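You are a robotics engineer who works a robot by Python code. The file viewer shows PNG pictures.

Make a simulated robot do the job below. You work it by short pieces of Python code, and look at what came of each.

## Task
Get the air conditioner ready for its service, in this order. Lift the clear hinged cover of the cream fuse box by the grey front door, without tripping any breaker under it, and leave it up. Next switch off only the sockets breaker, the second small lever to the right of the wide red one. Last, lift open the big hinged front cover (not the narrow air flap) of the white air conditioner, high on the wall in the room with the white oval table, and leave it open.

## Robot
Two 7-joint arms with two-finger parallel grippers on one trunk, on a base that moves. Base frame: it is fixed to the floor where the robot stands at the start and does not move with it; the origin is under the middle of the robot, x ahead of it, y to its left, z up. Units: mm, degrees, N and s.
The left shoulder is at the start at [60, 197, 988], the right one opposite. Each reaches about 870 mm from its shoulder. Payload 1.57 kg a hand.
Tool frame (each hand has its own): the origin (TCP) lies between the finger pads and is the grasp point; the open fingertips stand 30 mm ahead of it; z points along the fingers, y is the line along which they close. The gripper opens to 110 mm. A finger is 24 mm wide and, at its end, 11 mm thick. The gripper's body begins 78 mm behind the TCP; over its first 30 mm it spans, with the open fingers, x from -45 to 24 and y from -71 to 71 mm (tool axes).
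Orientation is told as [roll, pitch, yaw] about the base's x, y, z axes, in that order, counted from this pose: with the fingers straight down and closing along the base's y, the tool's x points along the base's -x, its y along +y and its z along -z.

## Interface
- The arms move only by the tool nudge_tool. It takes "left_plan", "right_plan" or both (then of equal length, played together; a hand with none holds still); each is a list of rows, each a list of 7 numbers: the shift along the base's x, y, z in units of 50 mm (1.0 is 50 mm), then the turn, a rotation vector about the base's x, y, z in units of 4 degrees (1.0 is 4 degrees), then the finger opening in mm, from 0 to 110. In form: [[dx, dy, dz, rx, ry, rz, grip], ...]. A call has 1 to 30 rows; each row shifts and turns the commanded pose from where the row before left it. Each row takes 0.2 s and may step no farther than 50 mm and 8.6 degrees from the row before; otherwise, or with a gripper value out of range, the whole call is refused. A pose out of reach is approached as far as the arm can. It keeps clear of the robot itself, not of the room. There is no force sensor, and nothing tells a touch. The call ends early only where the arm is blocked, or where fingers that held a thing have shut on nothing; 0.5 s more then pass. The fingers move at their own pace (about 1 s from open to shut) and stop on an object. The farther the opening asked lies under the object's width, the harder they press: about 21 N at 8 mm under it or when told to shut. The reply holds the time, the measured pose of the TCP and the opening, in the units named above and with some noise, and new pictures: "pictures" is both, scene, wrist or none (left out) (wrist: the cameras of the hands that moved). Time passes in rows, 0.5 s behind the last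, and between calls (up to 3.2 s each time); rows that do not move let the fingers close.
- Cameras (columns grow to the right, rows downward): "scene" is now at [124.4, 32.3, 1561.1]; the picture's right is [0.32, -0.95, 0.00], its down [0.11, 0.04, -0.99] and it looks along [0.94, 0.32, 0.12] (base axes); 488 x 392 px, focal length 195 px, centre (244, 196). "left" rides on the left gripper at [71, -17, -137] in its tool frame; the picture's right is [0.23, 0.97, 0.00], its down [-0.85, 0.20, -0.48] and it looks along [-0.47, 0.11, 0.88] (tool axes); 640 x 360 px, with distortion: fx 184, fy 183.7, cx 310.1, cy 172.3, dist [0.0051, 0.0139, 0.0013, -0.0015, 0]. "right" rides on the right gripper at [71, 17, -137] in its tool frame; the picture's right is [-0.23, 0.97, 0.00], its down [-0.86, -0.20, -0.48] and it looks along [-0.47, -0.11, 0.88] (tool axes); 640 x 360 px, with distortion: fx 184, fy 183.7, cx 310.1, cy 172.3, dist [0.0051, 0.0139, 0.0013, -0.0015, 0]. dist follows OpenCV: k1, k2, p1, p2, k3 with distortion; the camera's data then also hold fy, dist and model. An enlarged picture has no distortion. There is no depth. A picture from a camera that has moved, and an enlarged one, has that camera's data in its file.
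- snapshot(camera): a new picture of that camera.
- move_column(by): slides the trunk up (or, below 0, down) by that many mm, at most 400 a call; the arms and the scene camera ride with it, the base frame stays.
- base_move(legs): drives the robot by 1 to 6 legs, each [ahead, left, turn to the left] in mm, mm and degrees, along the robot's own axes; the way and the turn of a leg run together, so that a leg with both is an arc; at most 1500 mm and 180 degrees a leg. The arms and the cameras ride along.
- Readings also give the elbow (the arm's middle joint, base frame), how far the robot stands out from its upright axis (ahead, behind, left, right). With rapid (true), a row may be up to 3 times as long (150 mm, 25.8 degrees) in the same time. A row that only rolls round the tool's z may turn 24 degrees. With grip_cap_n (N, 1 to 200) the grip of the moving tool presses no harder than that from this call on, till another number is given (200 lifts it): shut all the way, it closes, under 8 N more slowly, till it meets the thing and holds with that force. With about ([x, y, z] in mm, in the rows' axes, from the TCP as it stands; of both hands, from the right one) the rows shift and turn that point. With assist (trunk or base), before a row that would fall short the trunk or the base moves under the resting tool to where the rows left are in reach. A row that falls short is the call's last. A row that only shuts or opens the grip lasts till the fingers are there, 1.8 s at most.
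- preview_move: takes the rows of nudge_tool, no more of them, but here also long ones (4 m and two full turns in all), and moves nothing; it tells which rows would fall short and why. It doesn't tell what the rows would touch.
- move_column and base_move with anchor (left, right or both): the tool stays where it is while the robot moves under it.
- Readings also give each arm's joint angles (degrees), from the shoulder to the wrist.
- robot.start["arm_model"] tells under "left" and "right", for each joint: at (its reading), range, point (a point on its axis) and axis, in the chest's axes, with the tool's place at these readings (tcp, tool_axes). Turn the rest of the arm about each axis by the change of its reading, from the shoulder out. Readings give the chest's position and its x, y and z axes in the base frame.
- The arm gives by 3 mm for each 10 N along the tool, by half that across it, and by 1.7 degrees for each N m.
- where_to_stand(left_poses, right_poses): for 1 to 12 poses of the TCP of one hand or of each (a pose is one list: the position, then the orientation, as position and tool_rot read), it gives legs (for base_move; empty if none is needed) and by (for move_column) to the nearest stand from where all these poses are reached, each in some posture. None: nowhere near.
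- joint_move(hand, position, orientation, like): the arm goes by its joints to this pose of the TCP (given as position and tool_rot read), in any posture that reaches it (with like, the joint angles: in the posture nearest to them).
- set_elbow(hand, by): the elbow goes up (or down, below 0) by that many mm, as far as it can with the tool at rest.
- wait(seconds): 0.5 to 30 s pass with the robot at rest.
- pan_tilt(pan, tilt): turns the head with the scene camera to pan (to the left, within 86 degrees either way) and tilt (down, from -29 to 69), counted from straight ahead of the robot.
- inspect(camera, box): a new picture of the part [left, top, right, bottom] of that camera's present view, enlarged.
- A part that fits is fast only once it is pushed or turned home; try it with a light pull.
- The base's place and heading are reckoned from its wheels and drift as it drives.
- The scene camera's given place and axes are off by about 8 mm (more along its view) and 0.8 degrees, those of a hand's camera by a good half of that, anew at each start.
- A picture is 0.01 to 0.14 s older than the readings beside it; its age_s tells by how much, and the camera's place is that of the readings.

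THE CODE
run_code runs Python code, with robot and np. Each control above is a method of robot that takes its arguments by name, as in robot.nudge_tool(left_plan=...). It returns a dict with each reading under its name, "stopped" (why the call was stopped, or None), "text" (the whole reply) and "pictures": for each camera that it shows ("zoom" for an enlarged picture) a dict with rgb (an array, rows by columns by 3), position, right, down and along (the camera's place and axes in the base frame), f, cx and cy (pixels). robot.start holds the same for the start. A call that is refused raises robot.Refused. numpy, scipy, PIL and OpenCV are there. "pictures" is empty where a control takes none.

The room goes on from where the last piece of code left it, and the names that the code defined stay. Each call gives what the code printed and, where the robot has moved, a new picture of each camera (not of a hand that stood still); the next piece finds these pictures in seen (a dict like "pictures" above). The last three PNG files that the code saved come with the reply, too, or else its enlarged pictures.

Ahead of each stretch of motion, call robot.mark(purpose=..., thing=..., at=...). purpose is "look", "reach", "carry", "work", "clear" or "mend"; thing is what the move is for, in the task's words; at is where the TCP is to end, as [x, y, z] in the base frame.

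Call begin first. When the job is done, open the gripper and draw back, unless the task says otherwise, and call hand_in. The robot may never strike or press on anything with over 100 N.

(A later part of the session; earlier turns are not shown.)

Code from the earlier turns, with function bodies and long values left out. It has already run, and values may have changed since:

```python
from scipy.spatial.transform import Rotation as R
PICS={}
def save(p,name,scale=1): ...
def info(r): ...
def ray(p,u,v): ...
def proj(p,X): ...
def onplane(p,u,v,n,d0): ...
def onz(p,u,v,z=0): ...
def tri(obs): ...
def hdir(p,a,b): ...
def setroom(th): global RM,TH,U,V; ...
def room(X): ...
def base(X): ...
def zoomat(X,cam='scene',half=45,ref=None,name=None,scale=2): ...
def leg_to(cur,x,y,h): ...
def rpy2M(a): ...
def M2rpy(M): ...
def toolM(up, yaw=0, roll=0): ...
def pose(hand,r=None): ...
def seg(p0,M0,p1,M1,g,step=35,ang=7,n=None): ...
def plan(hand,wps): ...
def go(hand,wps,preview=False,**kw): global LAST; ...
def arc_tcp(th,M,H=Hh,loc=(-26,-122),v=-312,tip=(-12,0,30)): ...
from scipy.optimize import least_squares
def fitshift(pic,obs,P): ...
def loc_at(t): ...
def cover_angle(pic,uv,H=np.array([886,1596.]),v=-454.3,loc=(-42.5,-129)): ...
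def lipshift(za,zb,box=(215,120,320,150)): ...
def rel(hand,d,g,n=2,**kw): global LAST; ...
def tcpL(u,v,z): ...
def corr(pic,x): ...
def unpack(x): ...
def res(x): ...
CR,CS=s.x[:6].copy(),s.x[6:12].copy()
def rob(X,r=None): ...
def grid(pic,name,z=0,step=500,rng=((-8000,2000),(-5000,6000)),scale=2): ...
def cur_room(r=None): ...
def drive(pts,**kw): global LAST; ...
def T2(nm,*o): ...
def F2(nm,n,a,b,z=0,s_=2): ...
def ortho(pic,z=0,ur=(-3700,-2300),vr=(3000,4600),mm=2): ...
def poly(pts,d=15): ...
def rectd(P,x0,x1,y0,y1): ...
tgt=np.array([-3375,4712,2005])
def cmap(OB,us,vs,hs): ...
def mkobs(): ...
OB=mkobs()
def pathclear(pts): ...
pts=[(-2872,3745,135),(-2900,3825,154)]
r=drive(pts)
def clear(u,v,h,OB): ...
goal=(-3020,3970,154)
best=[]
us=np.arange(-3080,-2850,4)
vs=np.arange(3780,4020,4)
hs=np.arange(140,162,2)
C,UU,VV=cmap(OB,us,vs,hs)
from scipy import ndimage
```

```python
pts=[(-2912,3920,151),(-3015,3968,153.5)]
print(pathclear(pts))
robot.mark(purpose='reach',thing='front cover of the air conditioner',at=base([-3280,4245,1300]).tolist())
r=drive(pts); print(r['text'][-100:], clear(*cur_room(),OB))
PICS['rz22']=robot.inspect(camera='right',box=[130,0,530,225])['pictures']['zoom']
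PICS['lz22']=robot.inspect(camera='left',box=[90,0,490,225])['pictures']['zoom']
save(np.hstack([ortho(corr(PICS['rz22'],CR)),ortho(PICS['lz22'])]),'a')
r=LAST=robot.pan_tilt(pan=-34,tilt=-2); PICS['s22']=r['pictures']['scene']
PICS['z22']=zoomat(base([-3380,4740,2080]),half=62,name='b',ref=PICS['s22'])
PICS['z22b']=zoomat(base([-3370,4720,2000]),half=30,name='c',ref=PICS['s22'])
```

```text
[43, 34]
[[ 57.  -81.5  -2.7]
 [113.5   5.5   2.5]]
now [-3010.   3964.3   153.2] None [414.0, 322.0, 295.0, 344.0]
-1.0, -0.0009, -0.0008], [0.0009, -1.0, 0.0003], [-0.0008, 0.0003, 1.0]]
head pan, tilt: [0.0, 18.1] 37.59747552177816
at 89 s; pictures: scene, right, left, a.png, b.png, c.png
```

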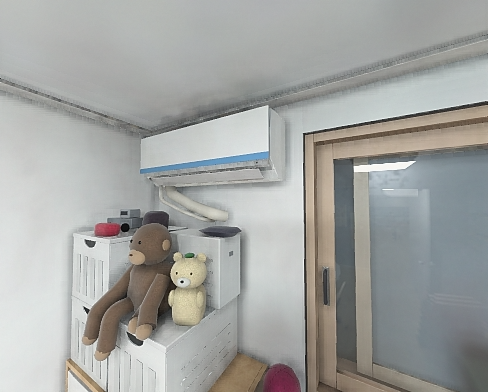

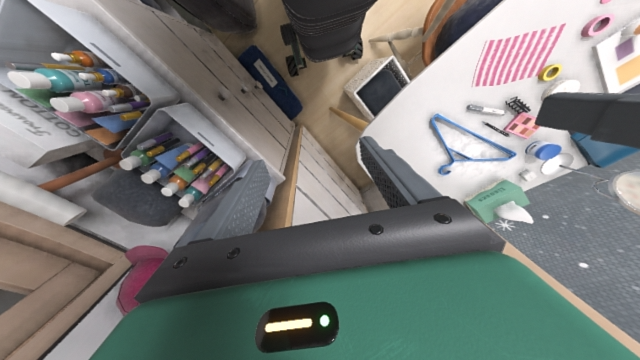

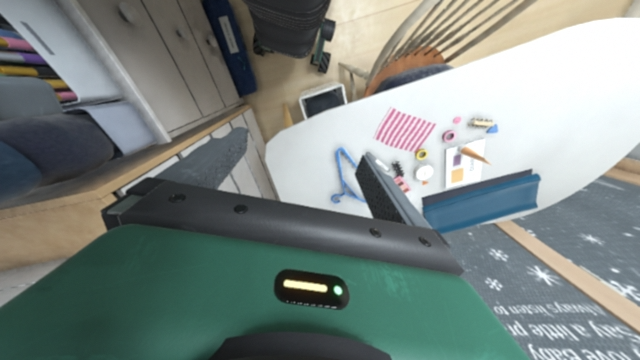

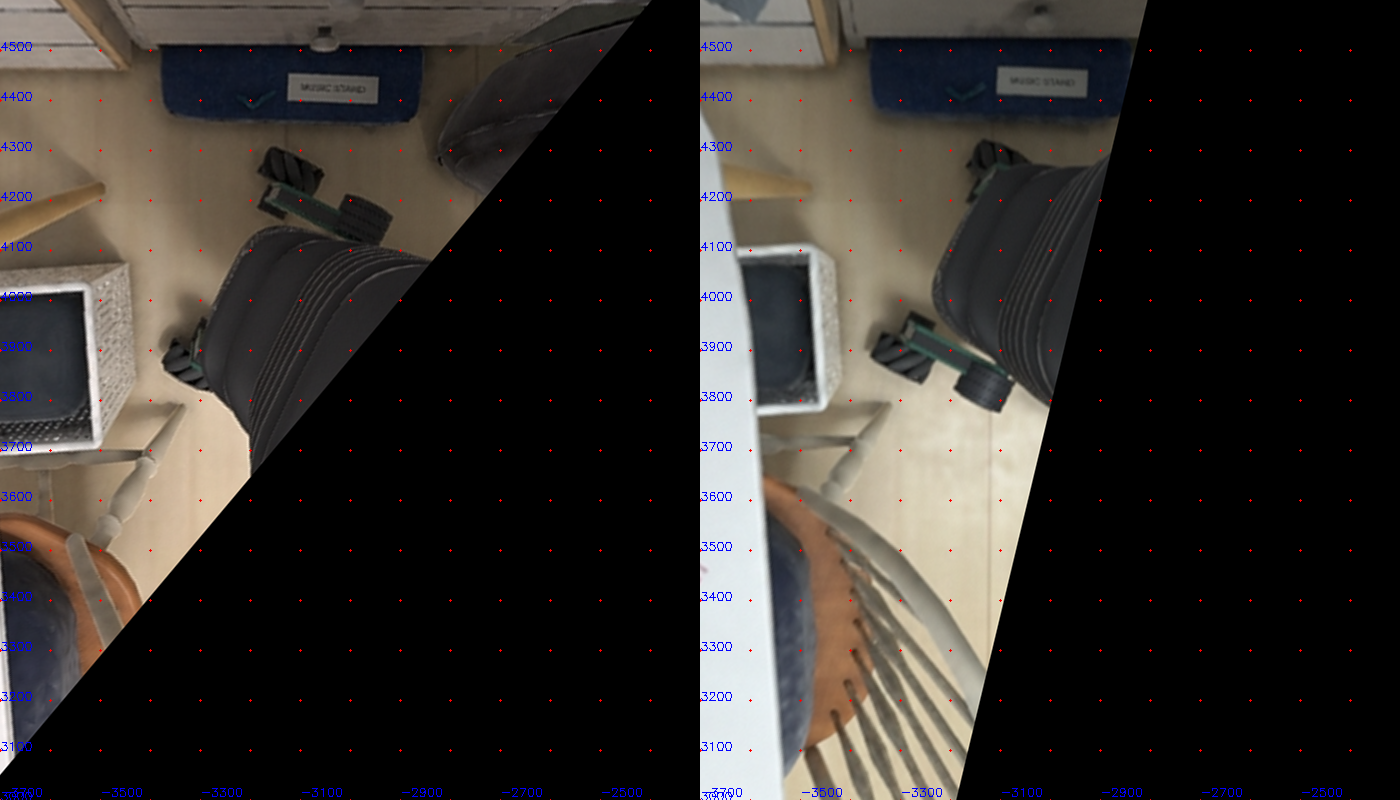

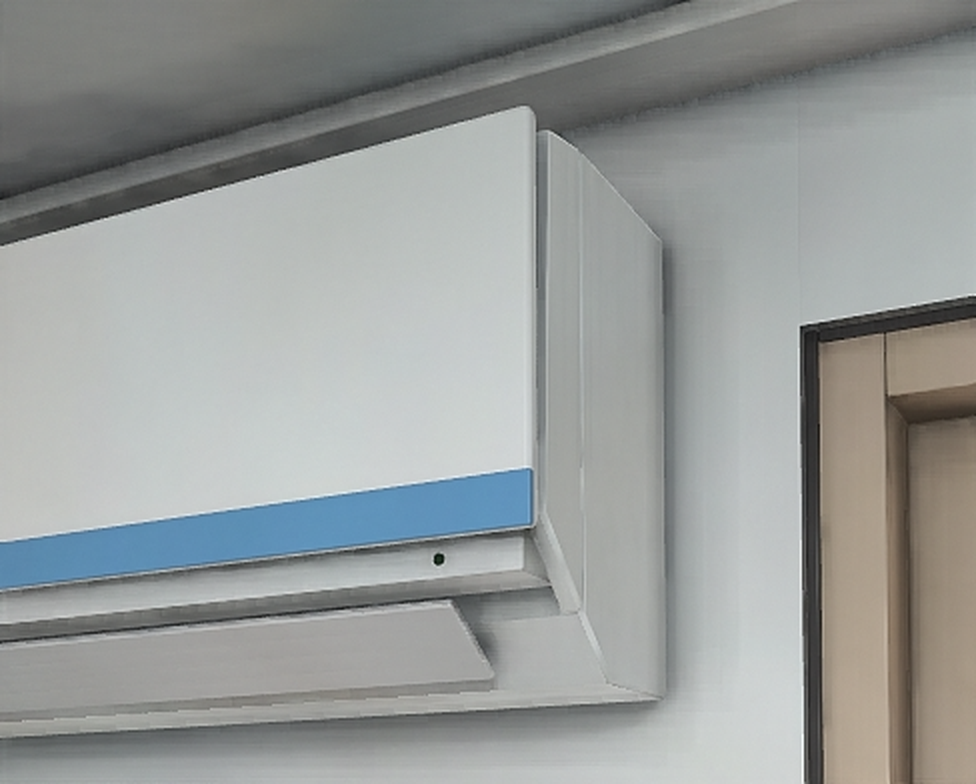

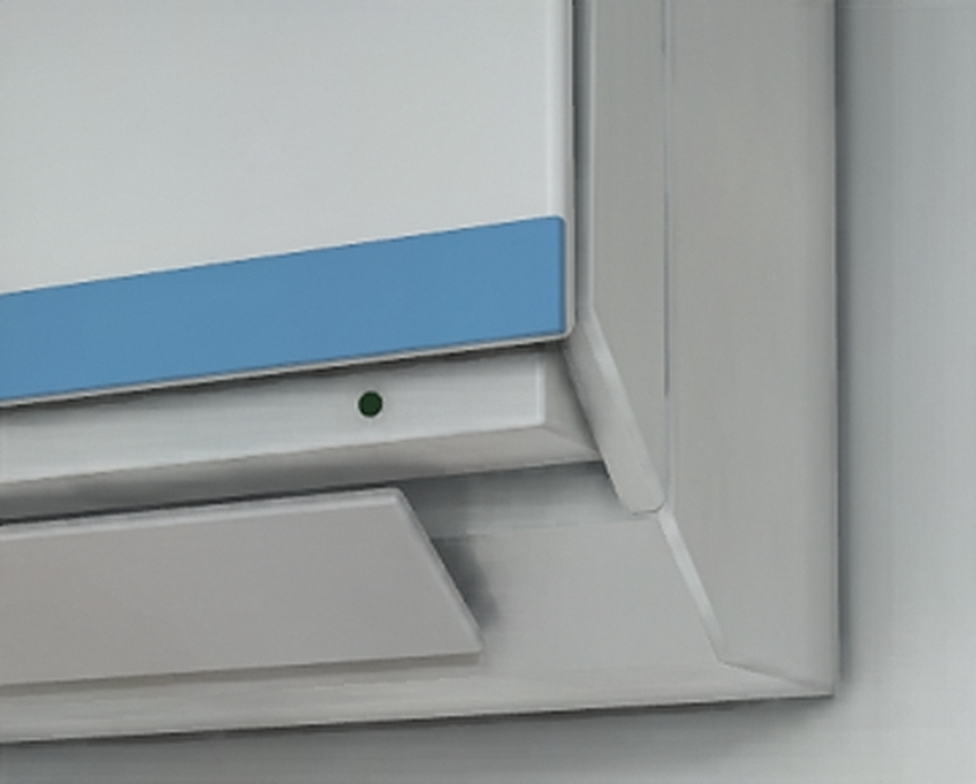

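```python
PICS['z22c']=zoomat(base([-4050,4720,2080]),half=40,ref=PICS['s22'])
robot.mark(purpose='reach',thing='front cover of the air conditioner',at=base([-3370,4670,1985]).tolist())
r=LAST=robot.move_column(by=206); info(r)
PICS['s23']=robot.snapshot(camera='scene')['pictures']['scene']
PICS['z23']=zoomat(base([-3380,4740,2080]),half=62,name='b',ref=PICS['s23'])
PICS['z23b']=zoomat(base([-3370,4720,2000]),half=30,name='c',ref=PICS['s23'])
PICS['z23c']=zoomat(base([-4050,4720,2080]),half=40,ref=PICS['s23'])
save(np.hstack([PICS['z22c']['rgb'],PICS['z23c']['rgb']]),'a')
```

```text
time_s: 91.8
left_position: [-4836.9, 2058.3, 1504.7]
left_tool_rot: [0.2, 0.0, -179.9]
left_width: 109.8
left_joint angles: [-1.6, -5.8, 9.6, 112.9, 0.9, 72.8, 11.0]
left_elbow: [-4533.5, 1997.6, 1804.1]
right_position: [-4837.1, 2317.1, 1504.7]
right_tool_rot: [0.3, 0.0, 179.8]
right_width: 90.7
right_joint angles: [-90.4, -17.1, -65.1, 112.6, 164.2, -75.2, -149.4]
right_elbow: [-4564.2, 2465.4, 1795.9]
trunk travel left (down, up): [-989.0, 1.0]
robot x, y, heading: [-4470.1, 2189.2, -180.1]
stands out: [415.0, 322.0, 295.0, 343.0]
chest position: [-4473.5, 2191.3, 1491.4]
chest axes: [[-1.0, -0.0009, -0.0014], [0.0009, -1.0, 0.0002], [-0.0014, 0.0002, 1.0]]
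head pan, tilt: [-34.1, -1.9]
at 92 s; pictures: scene, right, left, b.png, c.png, a.png
```

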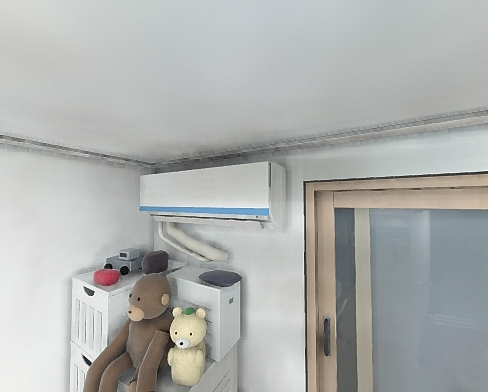

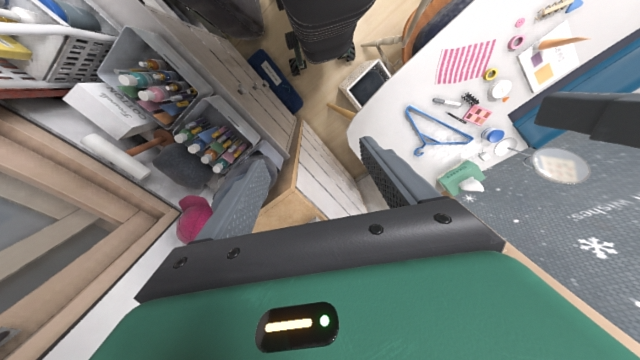

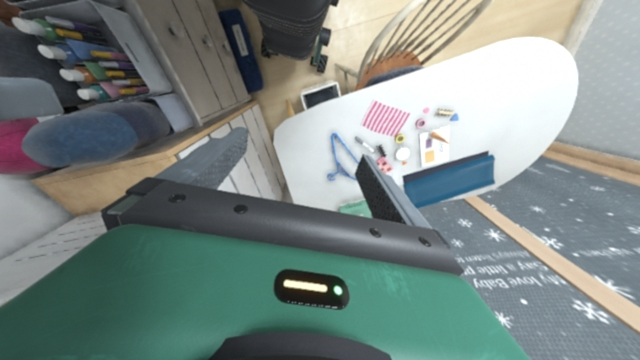

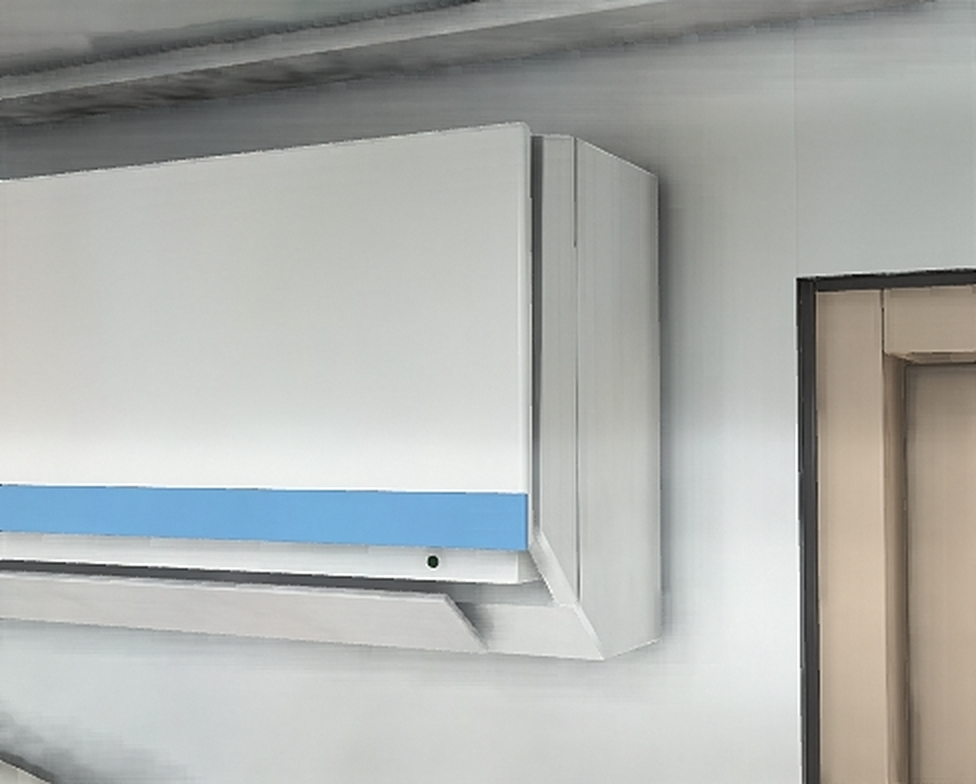

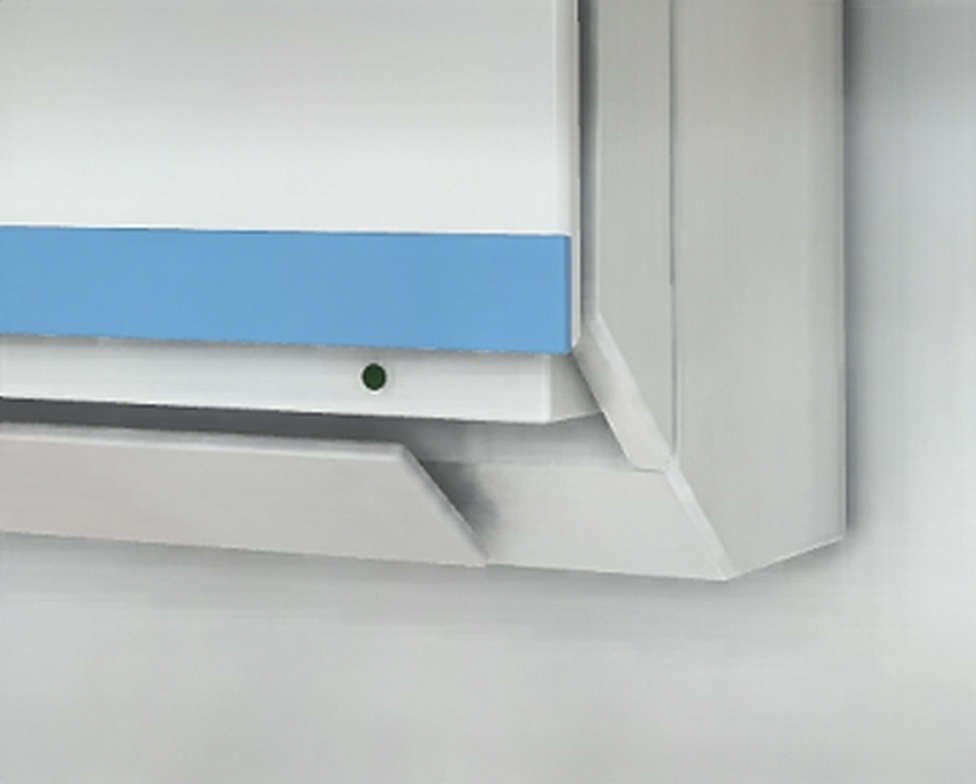

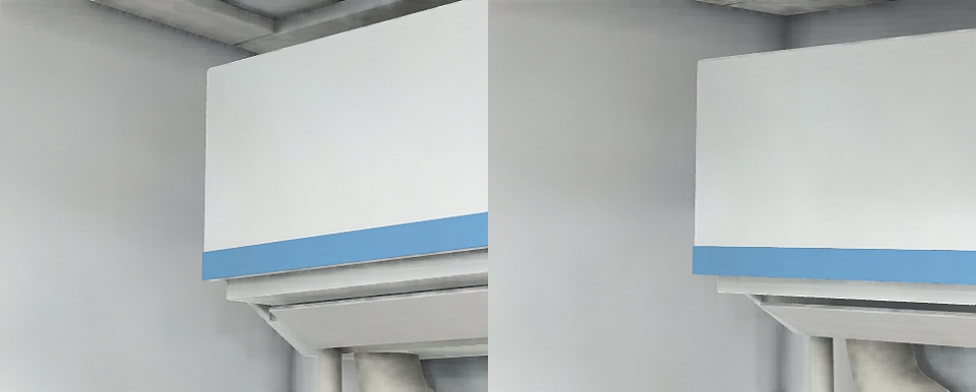

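```python
for n in ['z22','z22b','z22c','z23','z23b','z23c']: PICS[n+'k']=corr(PICS[n],CS)
AC={}
for nm,a,b in [('blueTR',(562,216),(569,236)),('blueBR',(562,332),(569,351)),('dot',(370.5,404),(374,377)),('stripBR',(543,425),(549,422)),('flapRT',(400,489),(404,444)),('flapRB',(482,651),(486,566)),('backBR',(836,694),(845,536)),('cheekB',(665,507),(672,462)),('cheekF',(592,311),(598,317)),('bodyB',(721,659),(727,579))]:
    AC[nm]=T2(nm,('z22bk',*a),('z23bk',*b))
for nm,a,b in [('TR',(528,106),(524,122)),('cheekT',(548,131),(543,135)),('seamT',(579,149),(575,136)),('backTR',(662,240),(658,175))]:
    AC[nm]=T2(nm,('z22k',*a),('z23k',*b))
for nm,a,b in [('TL',(208,68),(698-488,60)),('blueBL',(202,280),(692-488,274)),('blueTL',(203,252),(693-488,246))]:
    AC[nm]=T2(nm,('z22ck',*a,1),('z23ck',*b,1))
print(room(PICS['z23']['position']))
```

```text
blueTR [-3354.7  4719.5  2031.3] [np.float64(0.5), np.float64(0.5)]
blueBR [-3355.8  4721.7  2006. ] [np.float64(0.5), np.float64(0.5)]
dot [-3409.   4734.1  1997.7] [np.float64(0.8), np.float64(0.8)]
stripBR [-3366.7  4736.4  1988.9] [np.float64(0.6), np.float64(0.7)]
flapRT [-3410.1  4752.4  1980.6] [np.float64(0.7), np.float64(0.7)]
flapRB [-3409.1  4797.5  1946.7] [np.float64(0.8), np.float64(0.8)]
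backBR [-3355.3  4916.   1944.1] [np.float64(0.1), np.float64(0.1)]
cheekB [-3355.3  4783.8  1976.1] [np.float64(0.5), np.float64(0.6)]
cheekF [-3353.6  4733.8  2012.9] [np.float64(0.8), np.float64(0.8)]
bodyB [-3355.6  4822.6  1943.9] [np.float64(0.8), np.float64(0.9)]
TR [-3356.1  4722.5  2201.1] [np.float64(0.1), np.float64(0.2)]
cheekT [-3355.8  4745.8  2199.2] [np.float64(0.4), np.float64(0.4)]
seamT [-3353.4  4781.6  2204.7] [np.float64(0.2), np.float64(0.2)]
backTR [-3351.8  4909.5  2204.8] [np.float64(0.2), np.float64(0.2)]
TL [-4116.7  4724.3  2202.7] [np.float64(0.5), np.float64(0.6)]
blueBL [-4123.   4725.4  2008.9] [np.float64(0.5), np.float64(0.5)]
blueTL [-4120.8  4724.6  2034.2] [np.float64(0.5), np.float64(0.5)]
[-3088.2  4068.4  2057.3]
at 92 s; pictures: none, as the robot has not moved
```

```python
def acM(al,be):
    a,b=np.radians([al,be]); z=np.array([-np.sin(b),np.cos(b)*np.cos(a),np.cos(b)*np.sin(a)]); y=np.array([0,np.sin(a),-np.cos(a)]); x=np.cross(y,z)
    return RM.T@np.array([x,y,z]).T
GA=60; tipA=np.array([11,GA/2,30.])   # leading pad corner of the lower finger
def tcpA(X,M): return base(X)-M@tipA
MA=acM(46,17)
preA=tcpA([-3378,4690,1975],MA); print(room(preA),M2rpy(MA))
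HA=np.array([4728,2199.])
def arcA(th,rad=190,off=2,u=-3378):
    t=np.radians(th); return [u,HA[0]-rad*np.sin(t)+off*np.cos(t),HA[1]-rad*np.cos(t)-off*np.sin(t)]
def MAt(th): return acM(46+th*0.22,17+th*0.08)
wp=[(preA,MA,GA,dict(step=45,ang=8.3))]+[(tcpA(arcA(t,190-min(t,15)),MAt(t)),MAt(t),GA,dict(n=1)) for t in range(0,91,10)]
go('right',wp,preview=True);
```

```text
[-3379.7  4646.3  1972.9] [-134.7   12.1 -141.3]
28 right hand would fall short: row 11 (row 11: joint 7 at its end (1 is at the shoulder); short by 28.0 mm and 6.0 degrees; another posture of the arm reaches the last pose; with assist the robot looks for a place from which the rows are in reach)
at 92 s; pictures: scene
```

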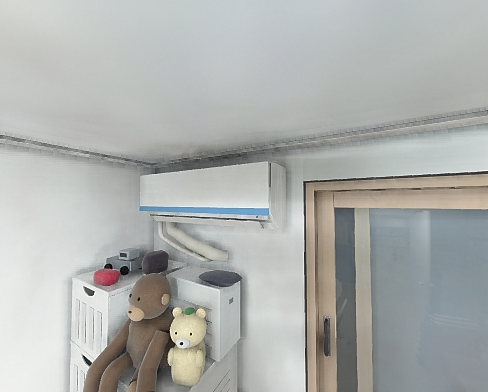

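```python
AM=robot.start['arm_model']['right']; LO,HI=np.array(AM['range']).T
def fk(q,r=None,full=False):
    r=r or LAST; Rr=np.eye(3); t=np.zeros(3); J=[]
    for i in range(7):
        a=np.array(AM['axis'][i]);a=a/np.linalg.norm(a);pt=np.array(AM['point'][i]); J.append(Rr@pt+t)
        Q=R.from_rotvec(a*np.radians(q[i]-AM['at'][i])).as_matrix(); t=t+Rr@(pt-Q@pt); Rr=Rr@Q
    Cx=np.array(r['chest axes']).T; c=np.array(r['chest position'])
    p=c+Cx@(Rr@np.array(AM['tcp'])+t); M=Cx@Rr@np.array(AM['tool_axes']).T
    return (p,M,[c+Cx@j for j in J]) if full else (p,M)
q0=np.array(LAST['right_joint angles']); p,M=fk(q0); print(p-pose('right')[0], np.degrees(R.from_matrix(M@pose('right')[1].T).as_rotvec()))
def ik(p,M,qs,w=0.01):
    def f(q):
        a,B=fk(q); return np.concatenate([a-p,3*np.degrees(R.from_matrix(B@M.T).as_rotvec()),w*(q-qs)])
    s=least_squares(f,np.clip(qs,LO+3.1,HI-3.1),bounds=(LO+3,HI-3)); return s.x,np.linalg.norm(s.fun[:6])
rng=np.random.default_rng(0); sols=[]
for k in range(25):
    q,e=ik(preA,MA,q0 if k==0 else rng.uniform(LO,HI))
    if e<1: sols.append(q); print(q,'maxd',abs(q-q0).max().round(),'elbow',room(fk(q,full=True)[2][3]))
```

```text
[ 1.9 -0.1  0.7] [0.  0.  0.1]
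[ -20.4   33.   -63.8   67.4   33.7  -37.9 -112.8] maxd 130.0 elbow [-3152.9  4222.3  1744.2]
[  30.4   23.    20.8   67.4 -161.    49.4   34.4] maxd 325.0 elbow [-3068.1  4291.3  1765.2]
[  56.3   36.8   72.1   67.4    5.2  -53.4 -169. ] maxd 159.0 elbow [-3032.5  4360.   1734.3]
[ -22.9   36.5  -71.4   67.4 -144.8   35.8   72.4] maxd 309.0 elbow [-3166.1  4217.   1735.4]
[  30.3   23.    20.6   67.4 -161.    49.4   34.5] maxd 325.0 elbow [-3068.2  4291.1  1765.3]
[ 39.8  81.6 144.   67.4 149.8  41.8 -52.6] maxd 209.0 elbow [-3115.2  4440.3  1565.8]
[ -22.8   36.2  -70.9   67.4   35.1  -35.9 -108. ] maxd 129.0 elbow [-3165.2  4217.3  1736. ]
[  29.    22.8   18.6   67.4   19.4  -49.2 -144.8] maxd 145.0 elbow [-3069.7  4289.2  1765.6]
[ -23.9   38.4  -75.3   67.4 -144.1   34.6   75.3] maxd 308.0 elbow [-3173.2  4214.8  1730. ]
[ 52.2  68.2 119.7  67.4 161.   49.4 -29.5] maxd 185.0 elbow [-3059.6  4441.3  1623.9]
[ 58.   54.3 100.   67.4  -8.2 -52.9 169. ] maxd 318.0 elbow [-3033.1  4414.9  1678.6]
[ 52.2  68.2 119.7  67.4 161.   49.4 -29.5] maxd 185.0 elbow [-3059.6  4441.3  1623.9]
[ 58.   54.3 100.   67.4  -8.2 -52.9 169. ] maxd 318.0 elbow [-3033.1  4414.9  1678.6]
[ -20.7   33.3  -64.5   67.4   33.9  -37.7 -112.3] maxd 130.0 elbow [-3154.2  4221.7  1743.4]
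[  -6.6   81.6 -144.    67.4  -15.2  -14.7   27.8] maxd 179.0 elbow [-3252.8  4294.1  1566. ]
[ 52.2  68.2 119.7  67.4 161.   49.4 -29.5] maxd 185.0 elbow [-3059.6  4441.3  1623.9]
[  56.3   36.8   72.1   67.4    5.2  -53.4 -169. ] maxd 159.0 elbow [-3032.5  4359.9  1734.3]
[  35.4   23.9   28.6   67.4   17.5  -50.1 -148.3] maxd 147.0 elbow [-3062.3  4299.   1763.6]
[ 39.8  81.6 144.   67.4 -30.2 -41.8 127.4] maxd 277.0 elbow [-3115.2  4440.3  1565.8]
at 92 s; pictures: none, as the robot has not moved
```

```python
qA,e=ik(preA,MA,np.array([5,23,-20,67,27,-45,-130.]),w=0.003); print(qA,e)
p0=pose('right')[0]
for t in np.linspace(0,1,11):
    p,M,J=fk(q0+(qA-q0)*t,full=True); d=(preA-p0)/np.linalg.norm(preA-p0)
    print(round(t,1),room(p),'wrist',room(J[5]),'elbow',room(J[3]),'dev',np.linalg.norm(np.cross(p-p0,d)).round())
q=qA
for t in range(0,91,10):
    q,e=ik(tcpA(arcA(t,190-min(t,15)),MAt(t)),MAt(t),q); print(t,q,round(e,1))
```

```text
[   3.3   22.9  -20.    67.4   25.8  -45.4 -132.4] 1.137224467293055e-05
0.0 [-3278.5  4242.5  1505.4] wrist [-3277.8  4243.5  1748.4] elbow [-2969.8  4254.2  1793.4] dev 2.0
0.1 [-3303.9  4330.   1541.8] wrist [-3278.3  4257.   1772.2] elbow [-2969.   4232.3  1798.6] dev 43.0
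0.2 [-3316.4  4410.1  1597.1] wrist [-3280.9  4269.3  1791.9] elbow [-2974.9  4212.6  1802. ] dev 66.0
0.3 [-3319.5  4476.1  1665.1] wrist [-3286.1  4282.   1807.4] elbow [-2986.5  4196.8  1803.5] dev 72.0
0.4 [-3318.6  4524.8  1738.3] wrist [-3293.5  4296.8  1818.5] elbow [-3002.7  4186.1  1803.2] dev 64.0
0.5 [-3318.9  4557.2  1809.3] wrist [-3302.2  4315.3  1825.2] elbow [-3021.9  4181.7  1801.1] dev 50.0
0.6 [-3323.9  4577.2  1871.8] wrist [-3310.9  4338.6  1827.8] elbow [-3042.2  4184.1  1797.3] dev 38.0
0.7 [-3334.9  4590.7  1921. ] wrist [-3317.8  4367.4  1826.6] elbow [-3062.   4193.3  1791.7] dev 33.0
0.8 [-3350.3  4603.6  1954.4] wrist [-3321.   4401.8  1822.2] elbow [-3079.3  4209.1  1784.5] dev 30.0
0.9 [-3366.8  4621.   1971.3] wrist [-3318.6  4441.3  1815.1] elbow [-3092.5  4230.8  1775.7] dev 21.0
1.0 [-3379.7  4646.3  1972.9] wrist [-3308.7  4484.8  1805.7] elbow [-3100.1  4257.1  1765.4] dev 0.0
0 [  10.5   32.2  -20.1   46.4   30.   -33.1 -133.1] 0.0
10 [   7.3   27.   -19.8   53.8   25.7  -36.8 -132.6] 0.0
20 [   4.6   22.9  -19.5   58.8   22.6  -39.3 -133.2] 0.0
30 [   2.3   19.3  -19.1   62.7   20.1  -41.3 -134.4] 0.0
40 [   0.5   16.7  -18.8   64.1   18.1  -41.6 -135.9] 0.0
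50 [  -0.7   15.2  -18.5   63.1   16.3  -40.3 -137.1] 0.0
60 [  -1.1   14.9  -18.4   59.6   14.6  -37.6 -137.7] 0.0
70 [  -0.5   16.1  -18.5   53.3   12.8  -33.3 -137.1] 0.0
80 [   1.8   19.6  -18.6   42.8   10.8  -27.  -134.6] 0.0
90 [   9.8   32.3  -17.5   13.7   13.2  -11.9 -132.7] 0.1
at 92 s; pictures: none, as the robot has not moved
```

```python
GA=90; tipA=np.array([11,GA/2,30.]); MA=acM(47,17)
def MAt(th): return acM(47+th*0.25,17+th*0.08)
preA=tcpA([-3378,4695,1982],MA)
qA,e=ik(preA,MA,qA,w=0.003); print(qA,e)
robot.mark(purpose='reach',thing='front cover of the air conditioner',at=preA.tolist())
r=LAST=robot.joint_move(hand='right',position=preA.tolist(),orientation=M2rpy(MA).tolist(),like=qA.tolist()); info(r)
p,M=pose('right'); print('tip',room(p+M@tipA), np.degrees(R.from_matrix(M@MA.T).as_rotvec()))
PICS['s24']=robot.snapshot(camera='scene')['pictures']['scene']; PICS['r24']=robot.snapshot(camera='right')['pictures']['right']
PICS['z24b']=zoomat(base([-3370,4715,2000]),half=30,name='a',ref=PICS['s24'])
PICS['rz24']=zoomat(base([-3370,4720,1995]),cam='right',half=80,name='b',ref=PICS['r24'])
POSE24=(p,M)
```

```text
[   3.2   22.9  -20.1   64.9   26.   -43.8 -133.6] 1.9074591147042728e-05
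Traceback (most recent call last):
  File "code44", line 7, in <module>
    r=LAST=robot.joint_move(hand='right',position=preA.tolist(),orientation=M2rpy(MA).tolist(),like=qA.tolist()); info(r)
           ~~~~~~~~~~~~~~~~^^^^^^^^^^^^^^^^^^^^^^^^^^^^^^^^^^^^^^^^^^^^^^^^^^^^^^^^^^^^^^^^^^^^^^^^^^^^^^^^^^^^^
Refused: -5104.358667247853 is not a number from -5000 to 5000
at 92 s; pictures: none, as the robot has not moved
```

```python
def jpath(n=20):
    w=[]
    for t in np.linspace(0,1,n+1)[1:]:
        p,M=fk(q0+(qA-q0)*t); M=R.from_matrix(M).as_matrix(); w.append((p,M,GA,dict(step=49,ang=8.5)))
    w[-1]=(preA,MA,GA,dict(step=49,ang=8.5)); return w
go('right',jpath(21)+[(tcpA(arcA(t,190-min(t,15)),MAt(t)),MAt(t),GA,dict(n=1)) for t in range(0,81,20)],preview=True);
```

```text
Traceback (most recent call last):
  File "code45", line 7, in <module>
    go('right',jpath(21)+[(tcpA(arcA(t,190-min(t,15)),MAt(t)),MAt(t),GA,dict(n=1)) for t in range(0,81,20)],preview=True);
    ~~^^^^^^^^^^^^^^^^^^^^^^^^^^^^^^^^^^^^^^^^^^^^^^^^^^^^^^^^^^^^^^^^^^^^^^^^^^^^^^^^^^^^^^^^^^^^^^^^^^^^^^^^^^^^^^^^^^^
  File "code9", line 25, in go
    r=robot.preview_move(**{hand+'_plan':rows}); print(len(rows),r['text']); return r
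Refused: the rows must be a list of 1 to 30 entries
at 92 s; pictures: none, as the robot has not moved
```

```python
def jpath(n=20):
    w=[]
    for t in np.linspace(0,1,n+1)[1:]:
        p,M=fk(q0+(qA-q0)*t); M=R.from_matrix(M).as_matrix(); w.append((p,M,GA,dict(n=1)))
    w[-1]=(preA,MA,GA,dict(n=1)); return w
rows=np.array(plan('right',jpath(23))); print(np.linalg.norm(rows[:,:3],axis=1).max()*50,np.linalg.norm(rows[:,3:6],axis=1).max()*4)
arcw=[(tcpA(arcA(t,190-min(t,15)),MAt(t)),MAt(t),GA,dict(n=1)) for t in range(0,81,20)]
go('right',jpath(23)+arcw,preview=True);
```

```text
43.57432679212486 8.49384340025764
28 every row is in reach
at 92 s; pictures: scene
```

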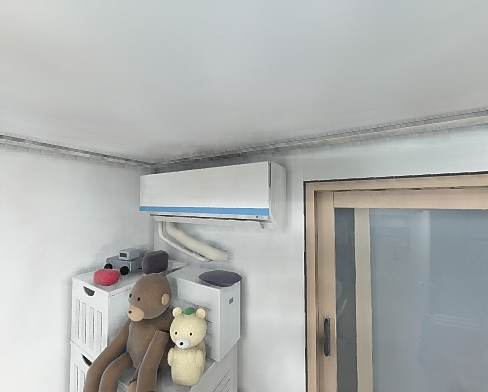

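```python
robot.mark(purpose='reach',thing='front cover of the air conditioner',at=preA.tolist())
r=go('right',jpath(23)); info(r)
p,M=pose('right'); print('tip',room(p+M@tipA), np.degrees(R.from_matrix(M@MA.T).as_rotvec()))
PICS['s24']=robot.snapshot(camera='scene')['pictures']['scene']; PICS['r24']=robot.snapshot(camera='right')['pictures']['right']
PICS['z24b']=zoomat(base([-3370,4715,2000]),half=30,name='a',ref=PICS['s24'])
PICS['rz24']=zoomat(base([-3370,4720,1995]),cam='right',half=80,name='b',ref=PICS['r24'])
POSE24=(p,M)
```

```text
right room [-3378.6  4639.7  1988.2] err [ 1.1 -0.6 -1.2] rot err [-0.   0.  -0.1] w 90.7 q [-23.4, 35.3, -72.1, 66.2, 34.7, -34.8, -108.5]
time_s: 97.6
left_position: [-4838.4, 2058.3, 1504.0]
left_tool_rot: [0.3, 0.0, -180.0]
left_width: 109.8
left_joint angles: [-1.6, -6.1, 9.7, 113.0, 0.9, 72.9, 10.9]
left_elbow: [-4529.7, 2003.3, 1805.9]
right_position: [-5103.1, 2626.9, 1988.2]
right_tool_rot: [-135.7, 12.3, -141.6]
right_width: 90.7
right_joint angles: [-23.4, 35.3, -72.1, 66.2, 34.7, -34.8, -108.5]
right_elbow: [-4719.1, 2343.4, 1740.8]
right joints allow a turn about the tool's z of: [320.0, -200.0]
trunk travel left (down, up): [-989.0, 1.0]
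robot x, y, heading: [-4470.2, 2189.2, -180.1]
stands out: [675.0, 322.0, 295.0, 493.0]
chest position: [-4474.7, 2191.2, 1493.6]
chest axes: [[-1.0, -0.0009, -0.002], [0.0009, -1.0, 0.0006], [-0.002, 0.0006, 1.0]]
head pan, tilt: [-34.1, -1.9]
tip [-3376.8  4694.4  1980.8] [-0.   0.  -0.1]
at 98 s; pictures: scene, right, a.png, b.png
```

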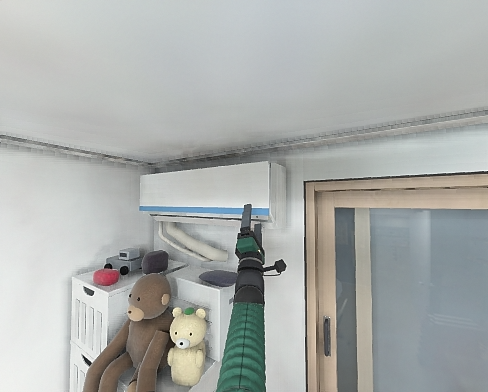

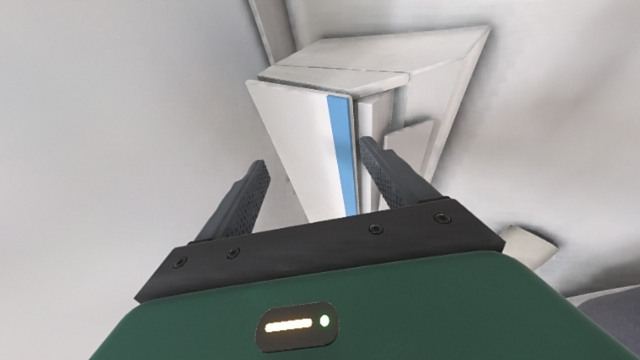

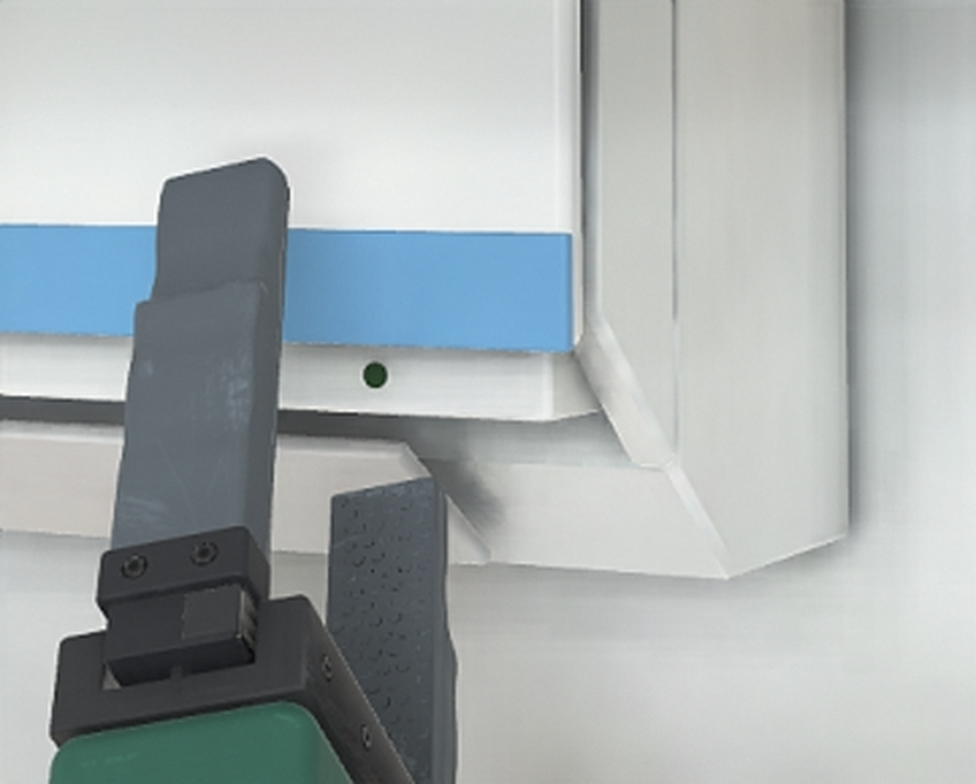

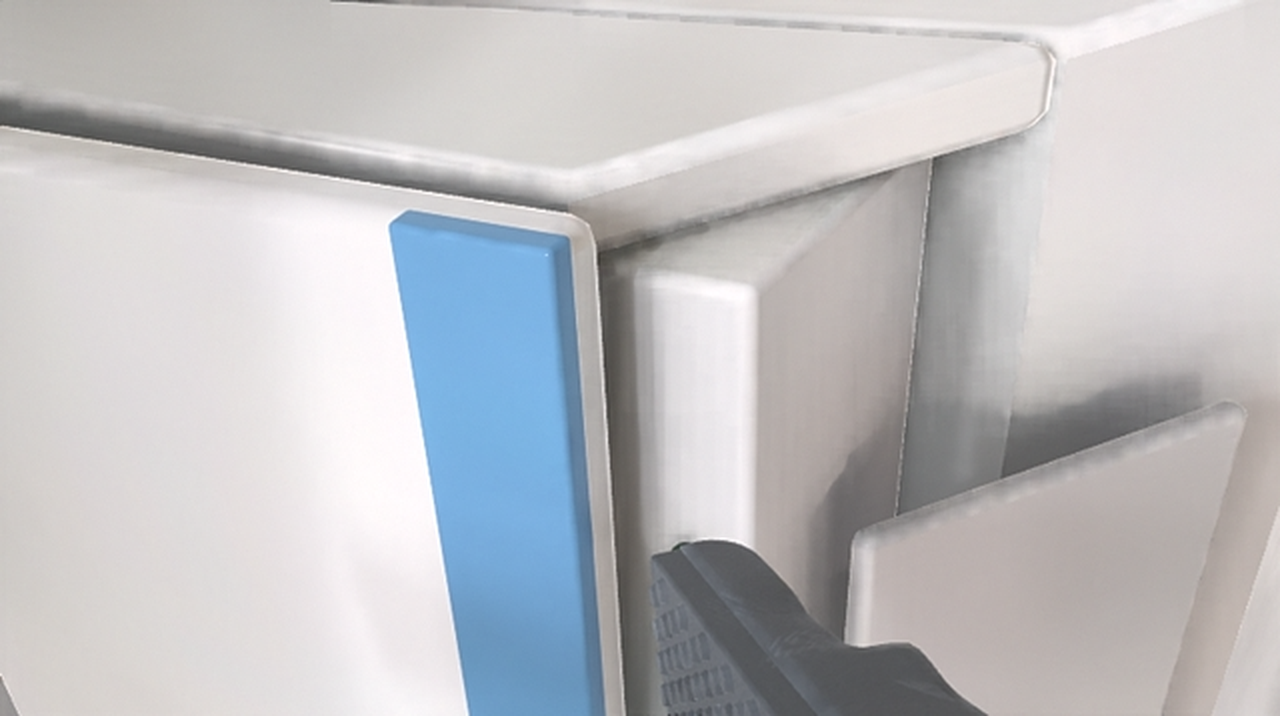

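```python
PICS['z24bk']=corr(PICS['z24b'],CS); PICS['rz24k']=corr(PICS['rz24'],CR)
A2={}
for nm,a,b in [('blueTR',(570,234),(391,224)),('blueBR',(570,350),(553,250)),('panelBackBR',(581,344),(588,220)),('dot',(375,375),(682,553)),('stripBR',(551,420),(757,289)),('flapRT',(405,442),(855,535)),('flapRB',(488,563),(1243,412)),('cheekB',(673,460),(1055,52)),('cheekF',(599,316),(575,180)),('padR',(431,477),(653,556)),('padL',(333,494),(660,690))]:
    A2[nm]=T2(nm,('z24bk',*a),('rz24k',*b))
for t in [(12,45,30),(-12,45,30),(12,56,30)]:
    X=p+M@np.array(t); print(t,room(X),proj(PICS['z24bk'],X)*2,proj(PICS['rz24k'],X)*2)
print(room(PICS['rz24k']['position']))
z=zoomat(base([-3360,4740,2120]),cam='right',half=80,name='b',ref=PICS['r24']); PICS['rz24t']=z
```

```text
blueTR [-3353.2  4713.7  2031.5] [np.float64(1.0), np.float64(1.7)]
blueBR [-3353.4  4714.   2006.4] [np.float64(0.6), np.float64(1.0)]
panelBackBR [-3354.   4722.5  2007.2] [np.float64(0.1), np.float64(0.2)]
dot [-3406.1  4728.   1998.6] [np.float64(1.1), np.float64(1.7)]
stripBR [-3364.8  4731.5  1989.5] [np.float64(0.1), np.float64(0.3)]
flapRT [-3407.7  4745.2  1981.3] [np.float64(1.1), np.float64(1.8)]
flapRB [-3407.5  4792.6  1947.7] [np.float64(0.7), np.float64(1.2)]
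cheekB [-3355.1  4780.6  1976.6] [np.float64(1.0), np.float64(2.2)]
cheekF [-3352.3  4728.4  2013.1] [np.float64(0.5), np.float64(0.8)]
padR [-3376.4  4693.1  1980.1] [np.float64(0.7), np.float64(1.3)]
padL [-3396.   4689.8  1977. ] [np.float64(6.0), np.float64(10.6)]
(12, 45, 30) [-3375.9  4694.6  1981. ] [437.2 471.3] [653.4 545.7]
(-12, 45, 30) [-3398.8  4689.8  1975.9] [331.4 491.9] [674.2 730.4]
(12, 56, 30) [-3375.9  4702.6  1973.5] [453.  502.6] [749.8 524.1]
[-3269.9  4576.1  1901.3]
at 98 s; pictures: b.png
```

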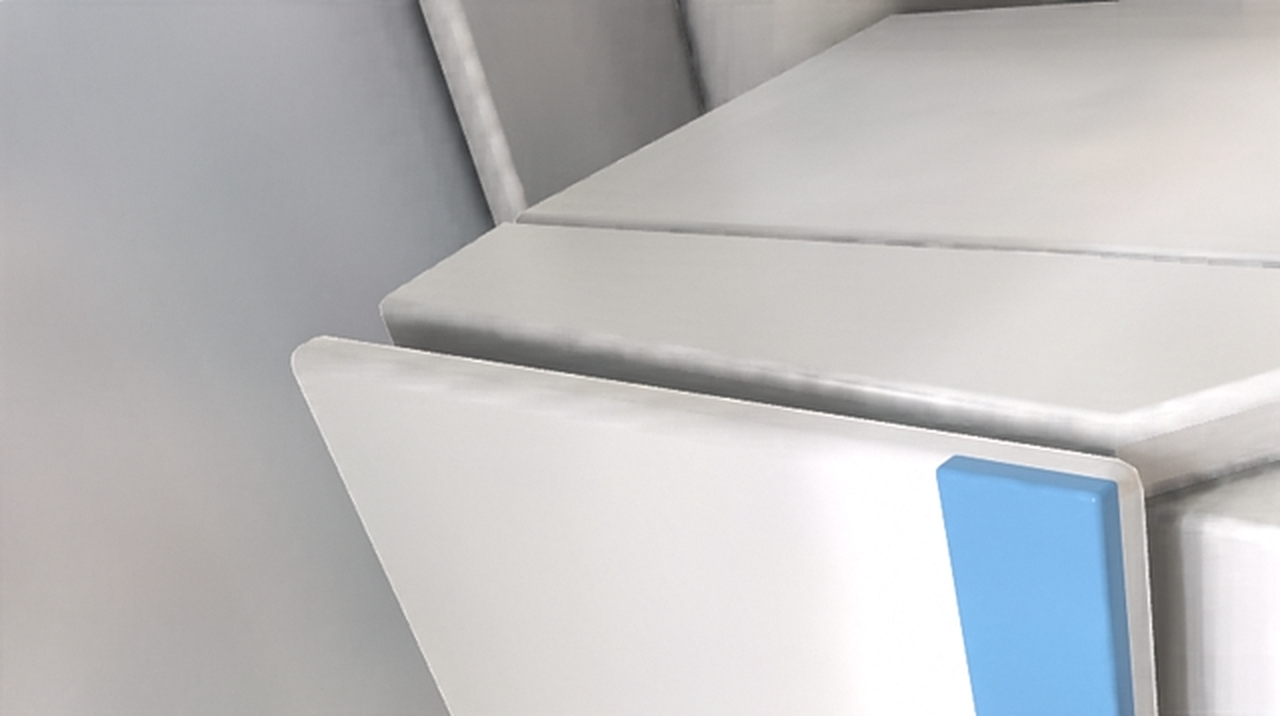

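```python
MA2=acM(38,20)
t1=tcpA([-3377,4716,2000],MA2); t2=tcpA([-3377,4725.3,2004],MA2)
wp=[(t1,MA2,GA,dict(n=3)),(t2,MA2,GA,dict(n=3))]
pr=go('right',wp,preview=True)
assert 'every row' in pr['text']
robot.mark(purpose='reach',thing='front cover of the air conditioner',at=t2.tolist())
r=go('right',wp); CMD=(t2,MA2)
def look(n,X=(-3370,4720,2003),h1=25,h2=55):
    PICS['s%d'%n]=robot.snapshot(camera='scene')['pictures']['scene']; PICS['r%d'%n]=robot.snapshot(camera='right')['pictures']['right']
    PICS['z%dk'%n]=corr(zoomat(base(X),half=h1,name='a',ref=PICS['s%d'%n]),CS)
    PICS['rz%dk'%n]=corr(zoomat(base(X),cam='right',half=h2,name='b',ref=PICS['r%d'%n]),CR)
    p,M=pose('right'); print('tip',room(p+M@tipA))
look(25)
```

```text
6 every row is in reach
right room [-3377.6  4672.3  2020.6] err [-0.5 -0.1  0.8] rot err [ 0.  -0.2  0.1] w 90.7 q [-11.8, 36.1, -69.9, 48.4, 39.3, -12.6, -107.9]
tip [-3377.5  4725.2  2004.8]
at 99 s; pictures: scene, right, a.png, b.png
```

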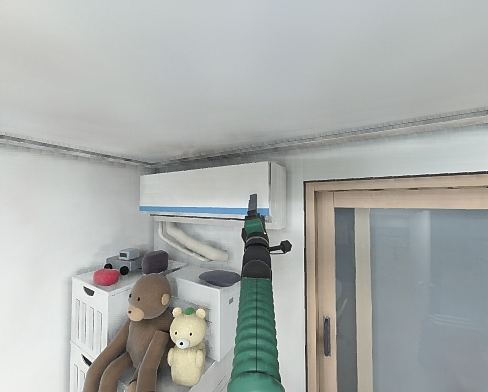

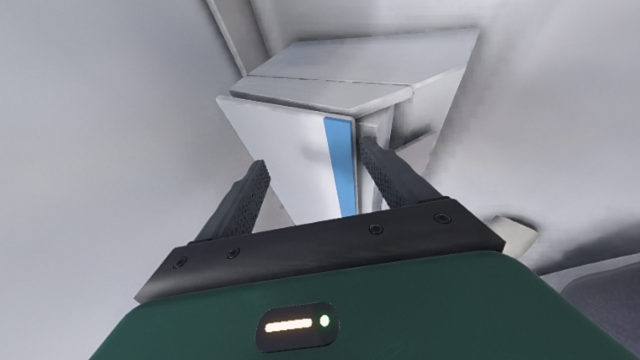

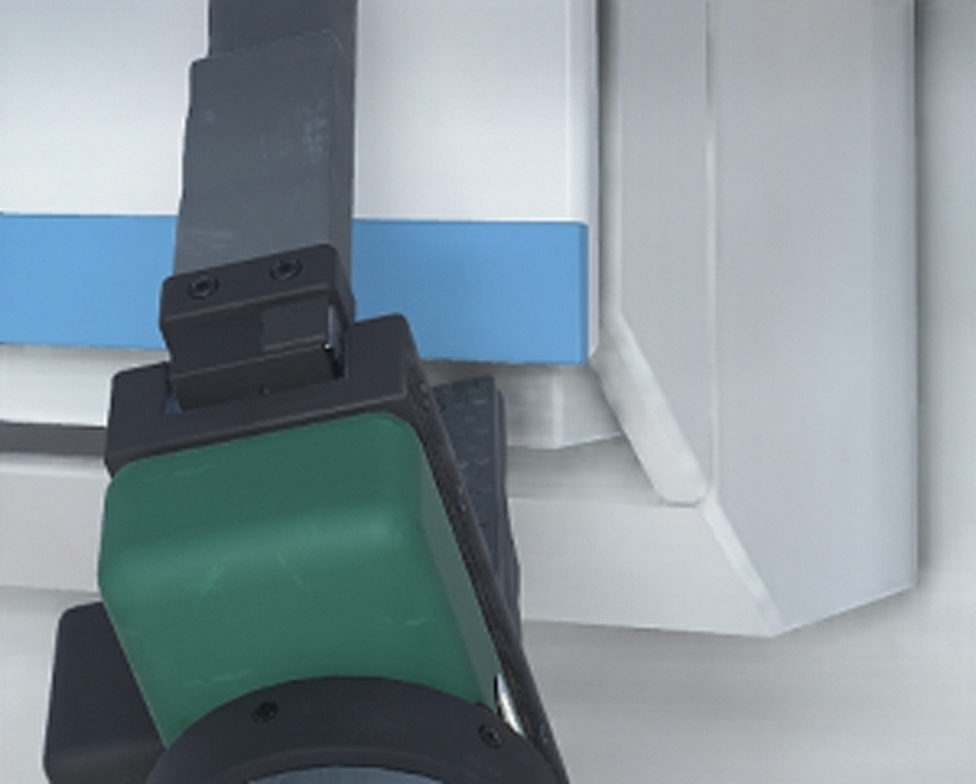

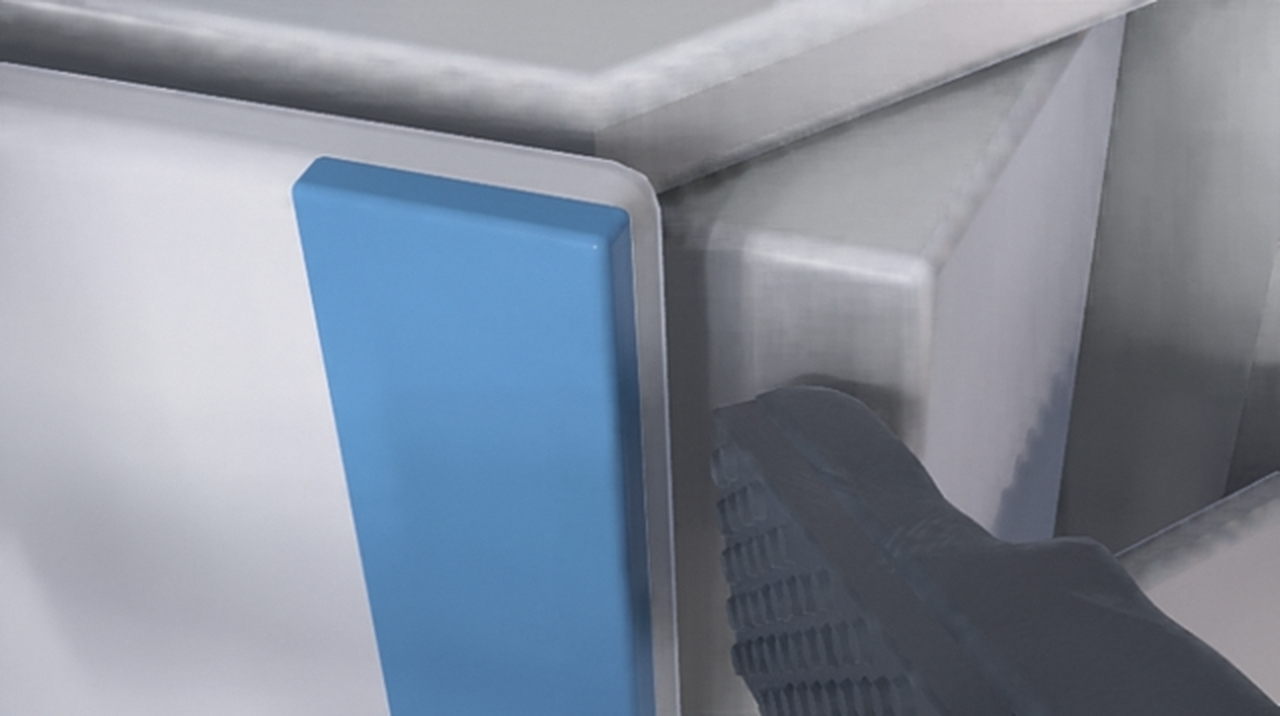

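```python
B={}
for nm,a,b in [('blueTR',(582,223),(295,188)),('blueBR',(582,363),(603,248)),('panelBackBR',(599,355),(648,168)),('stripBR',(557,448),(930,263)),('cheekF',(621,316),(595,85)),('padR',(495,376),(713,409))]:
    B[nm]=T2(nm,('z25k',*a),('rz25k',*b))
for k in B: print(k,B[k]-B['padR'])
ub=B['padR'][0]
# the panel's lower back edge and the strip's top edge, met at the fingertip's place along the cover
for nm,uv in [('panel edge',(667,415)),('strip top',(709,330))]:
    for z_ in (2005,2007,2009): print(nm,room(onz(PICS['rz25k'],uv[0]/2,uv[1]/2,z_)))
```

```text
blueTR [-3353.6  4713.9  2031.5] [np.float64(1.1), np.float64(2.8)]
blueBR [-3353.6  4713.3  2006.3] [np.float64(1.0), np.float64(2.7)]
panelBackBR [-3354.   4722.9  2007.3] [np.float64(0.4), np.float64(0.9)]
stripBR [-3365.6  4732.   1989.5] [np.float64(1.3), np.float64(3.3)]
cheekF [-3352.   4728.9  2014.1] [np.float64(0.4), np.float64(1.0)]
padR [-3374.6  4722.8  2002.7] [np.float64(0.6), np.float64(1.6)]
blueTR [21.  -8.9 28.8]
blueBR [21.  -9.5  3.6]
panelBackBR [20.7  0.1  4.6]
stripBR [  9.    9.2 -13.2]
cheekF [22.6  6.1 11.4]
padR [0. 0. 0.]
panel edge [-3373.7  4719.7  2005. ]
panel edge [-3377.5  4723.9  2007. ]
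panel edge [-3381.4  4728.   2009. ]
strip top [-3371.5  4727.6  2005. ]
strip top [-3375.2  4732.   2007. ]
strip top [-3379.   4736.5  2009. ]
at 99 s; pictures: none, as the robot has not moved
```

```python
def goc(wps,preview=False):
    global LAST,CMD
    p,M=CMD; rows=[]
    for w in wps:
        rows+=seg(p,M,w[0],w[1],w[2],**w[3]); p,M=np.array(w[0]),w[1]
    pr=robot.preview_move(right_plan=rows)
    if preview or 'every row' not in pr['text']: print(pr['text']); return None
    r=LAST=robot.nudge_tool(right_plan=rows); CMD=(p,M)
    a,Bm=pose('right'); print('err',room(a-p),np.degrees(R.from_matrix(Bm@M.T).as_rotvec()),r['stopped'],r['right_width'],r['right_joint angles']); return r
M3=acM(40,20);M4=acM(42,20)
wp=[(tcpA([-3377,4729,2007],MA2),MA2,GA,dict(n=1)),(tcpA([-3377,4729,2012.5],MA2),MA2,GA,dict(n=2)),(tcpA([-3377,4716,2014.5],M3),M3,GA,dict(n=3)),(tcpA([-3377,4700,2017.5],M4),M4,GA,dict(n=3))]
robot.mark(purpose='work',thing='front cover of the air conditioner',at=wp[-1][0].tolist())
r=goc(wp); look(26,(-3365,4710,2010),30,75)
```

```text
err [-0.7  8.5 -7.8] [-1.5 -1.  -0.1] None 93.6 [-19.1, 32.8, -71.4, 55.4, 35.3, -17.9, -109.2]
tip [-3377.6  4708.1  2008.1]
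at 101 s; pictures: scene, right, left, a.png, b.png
```

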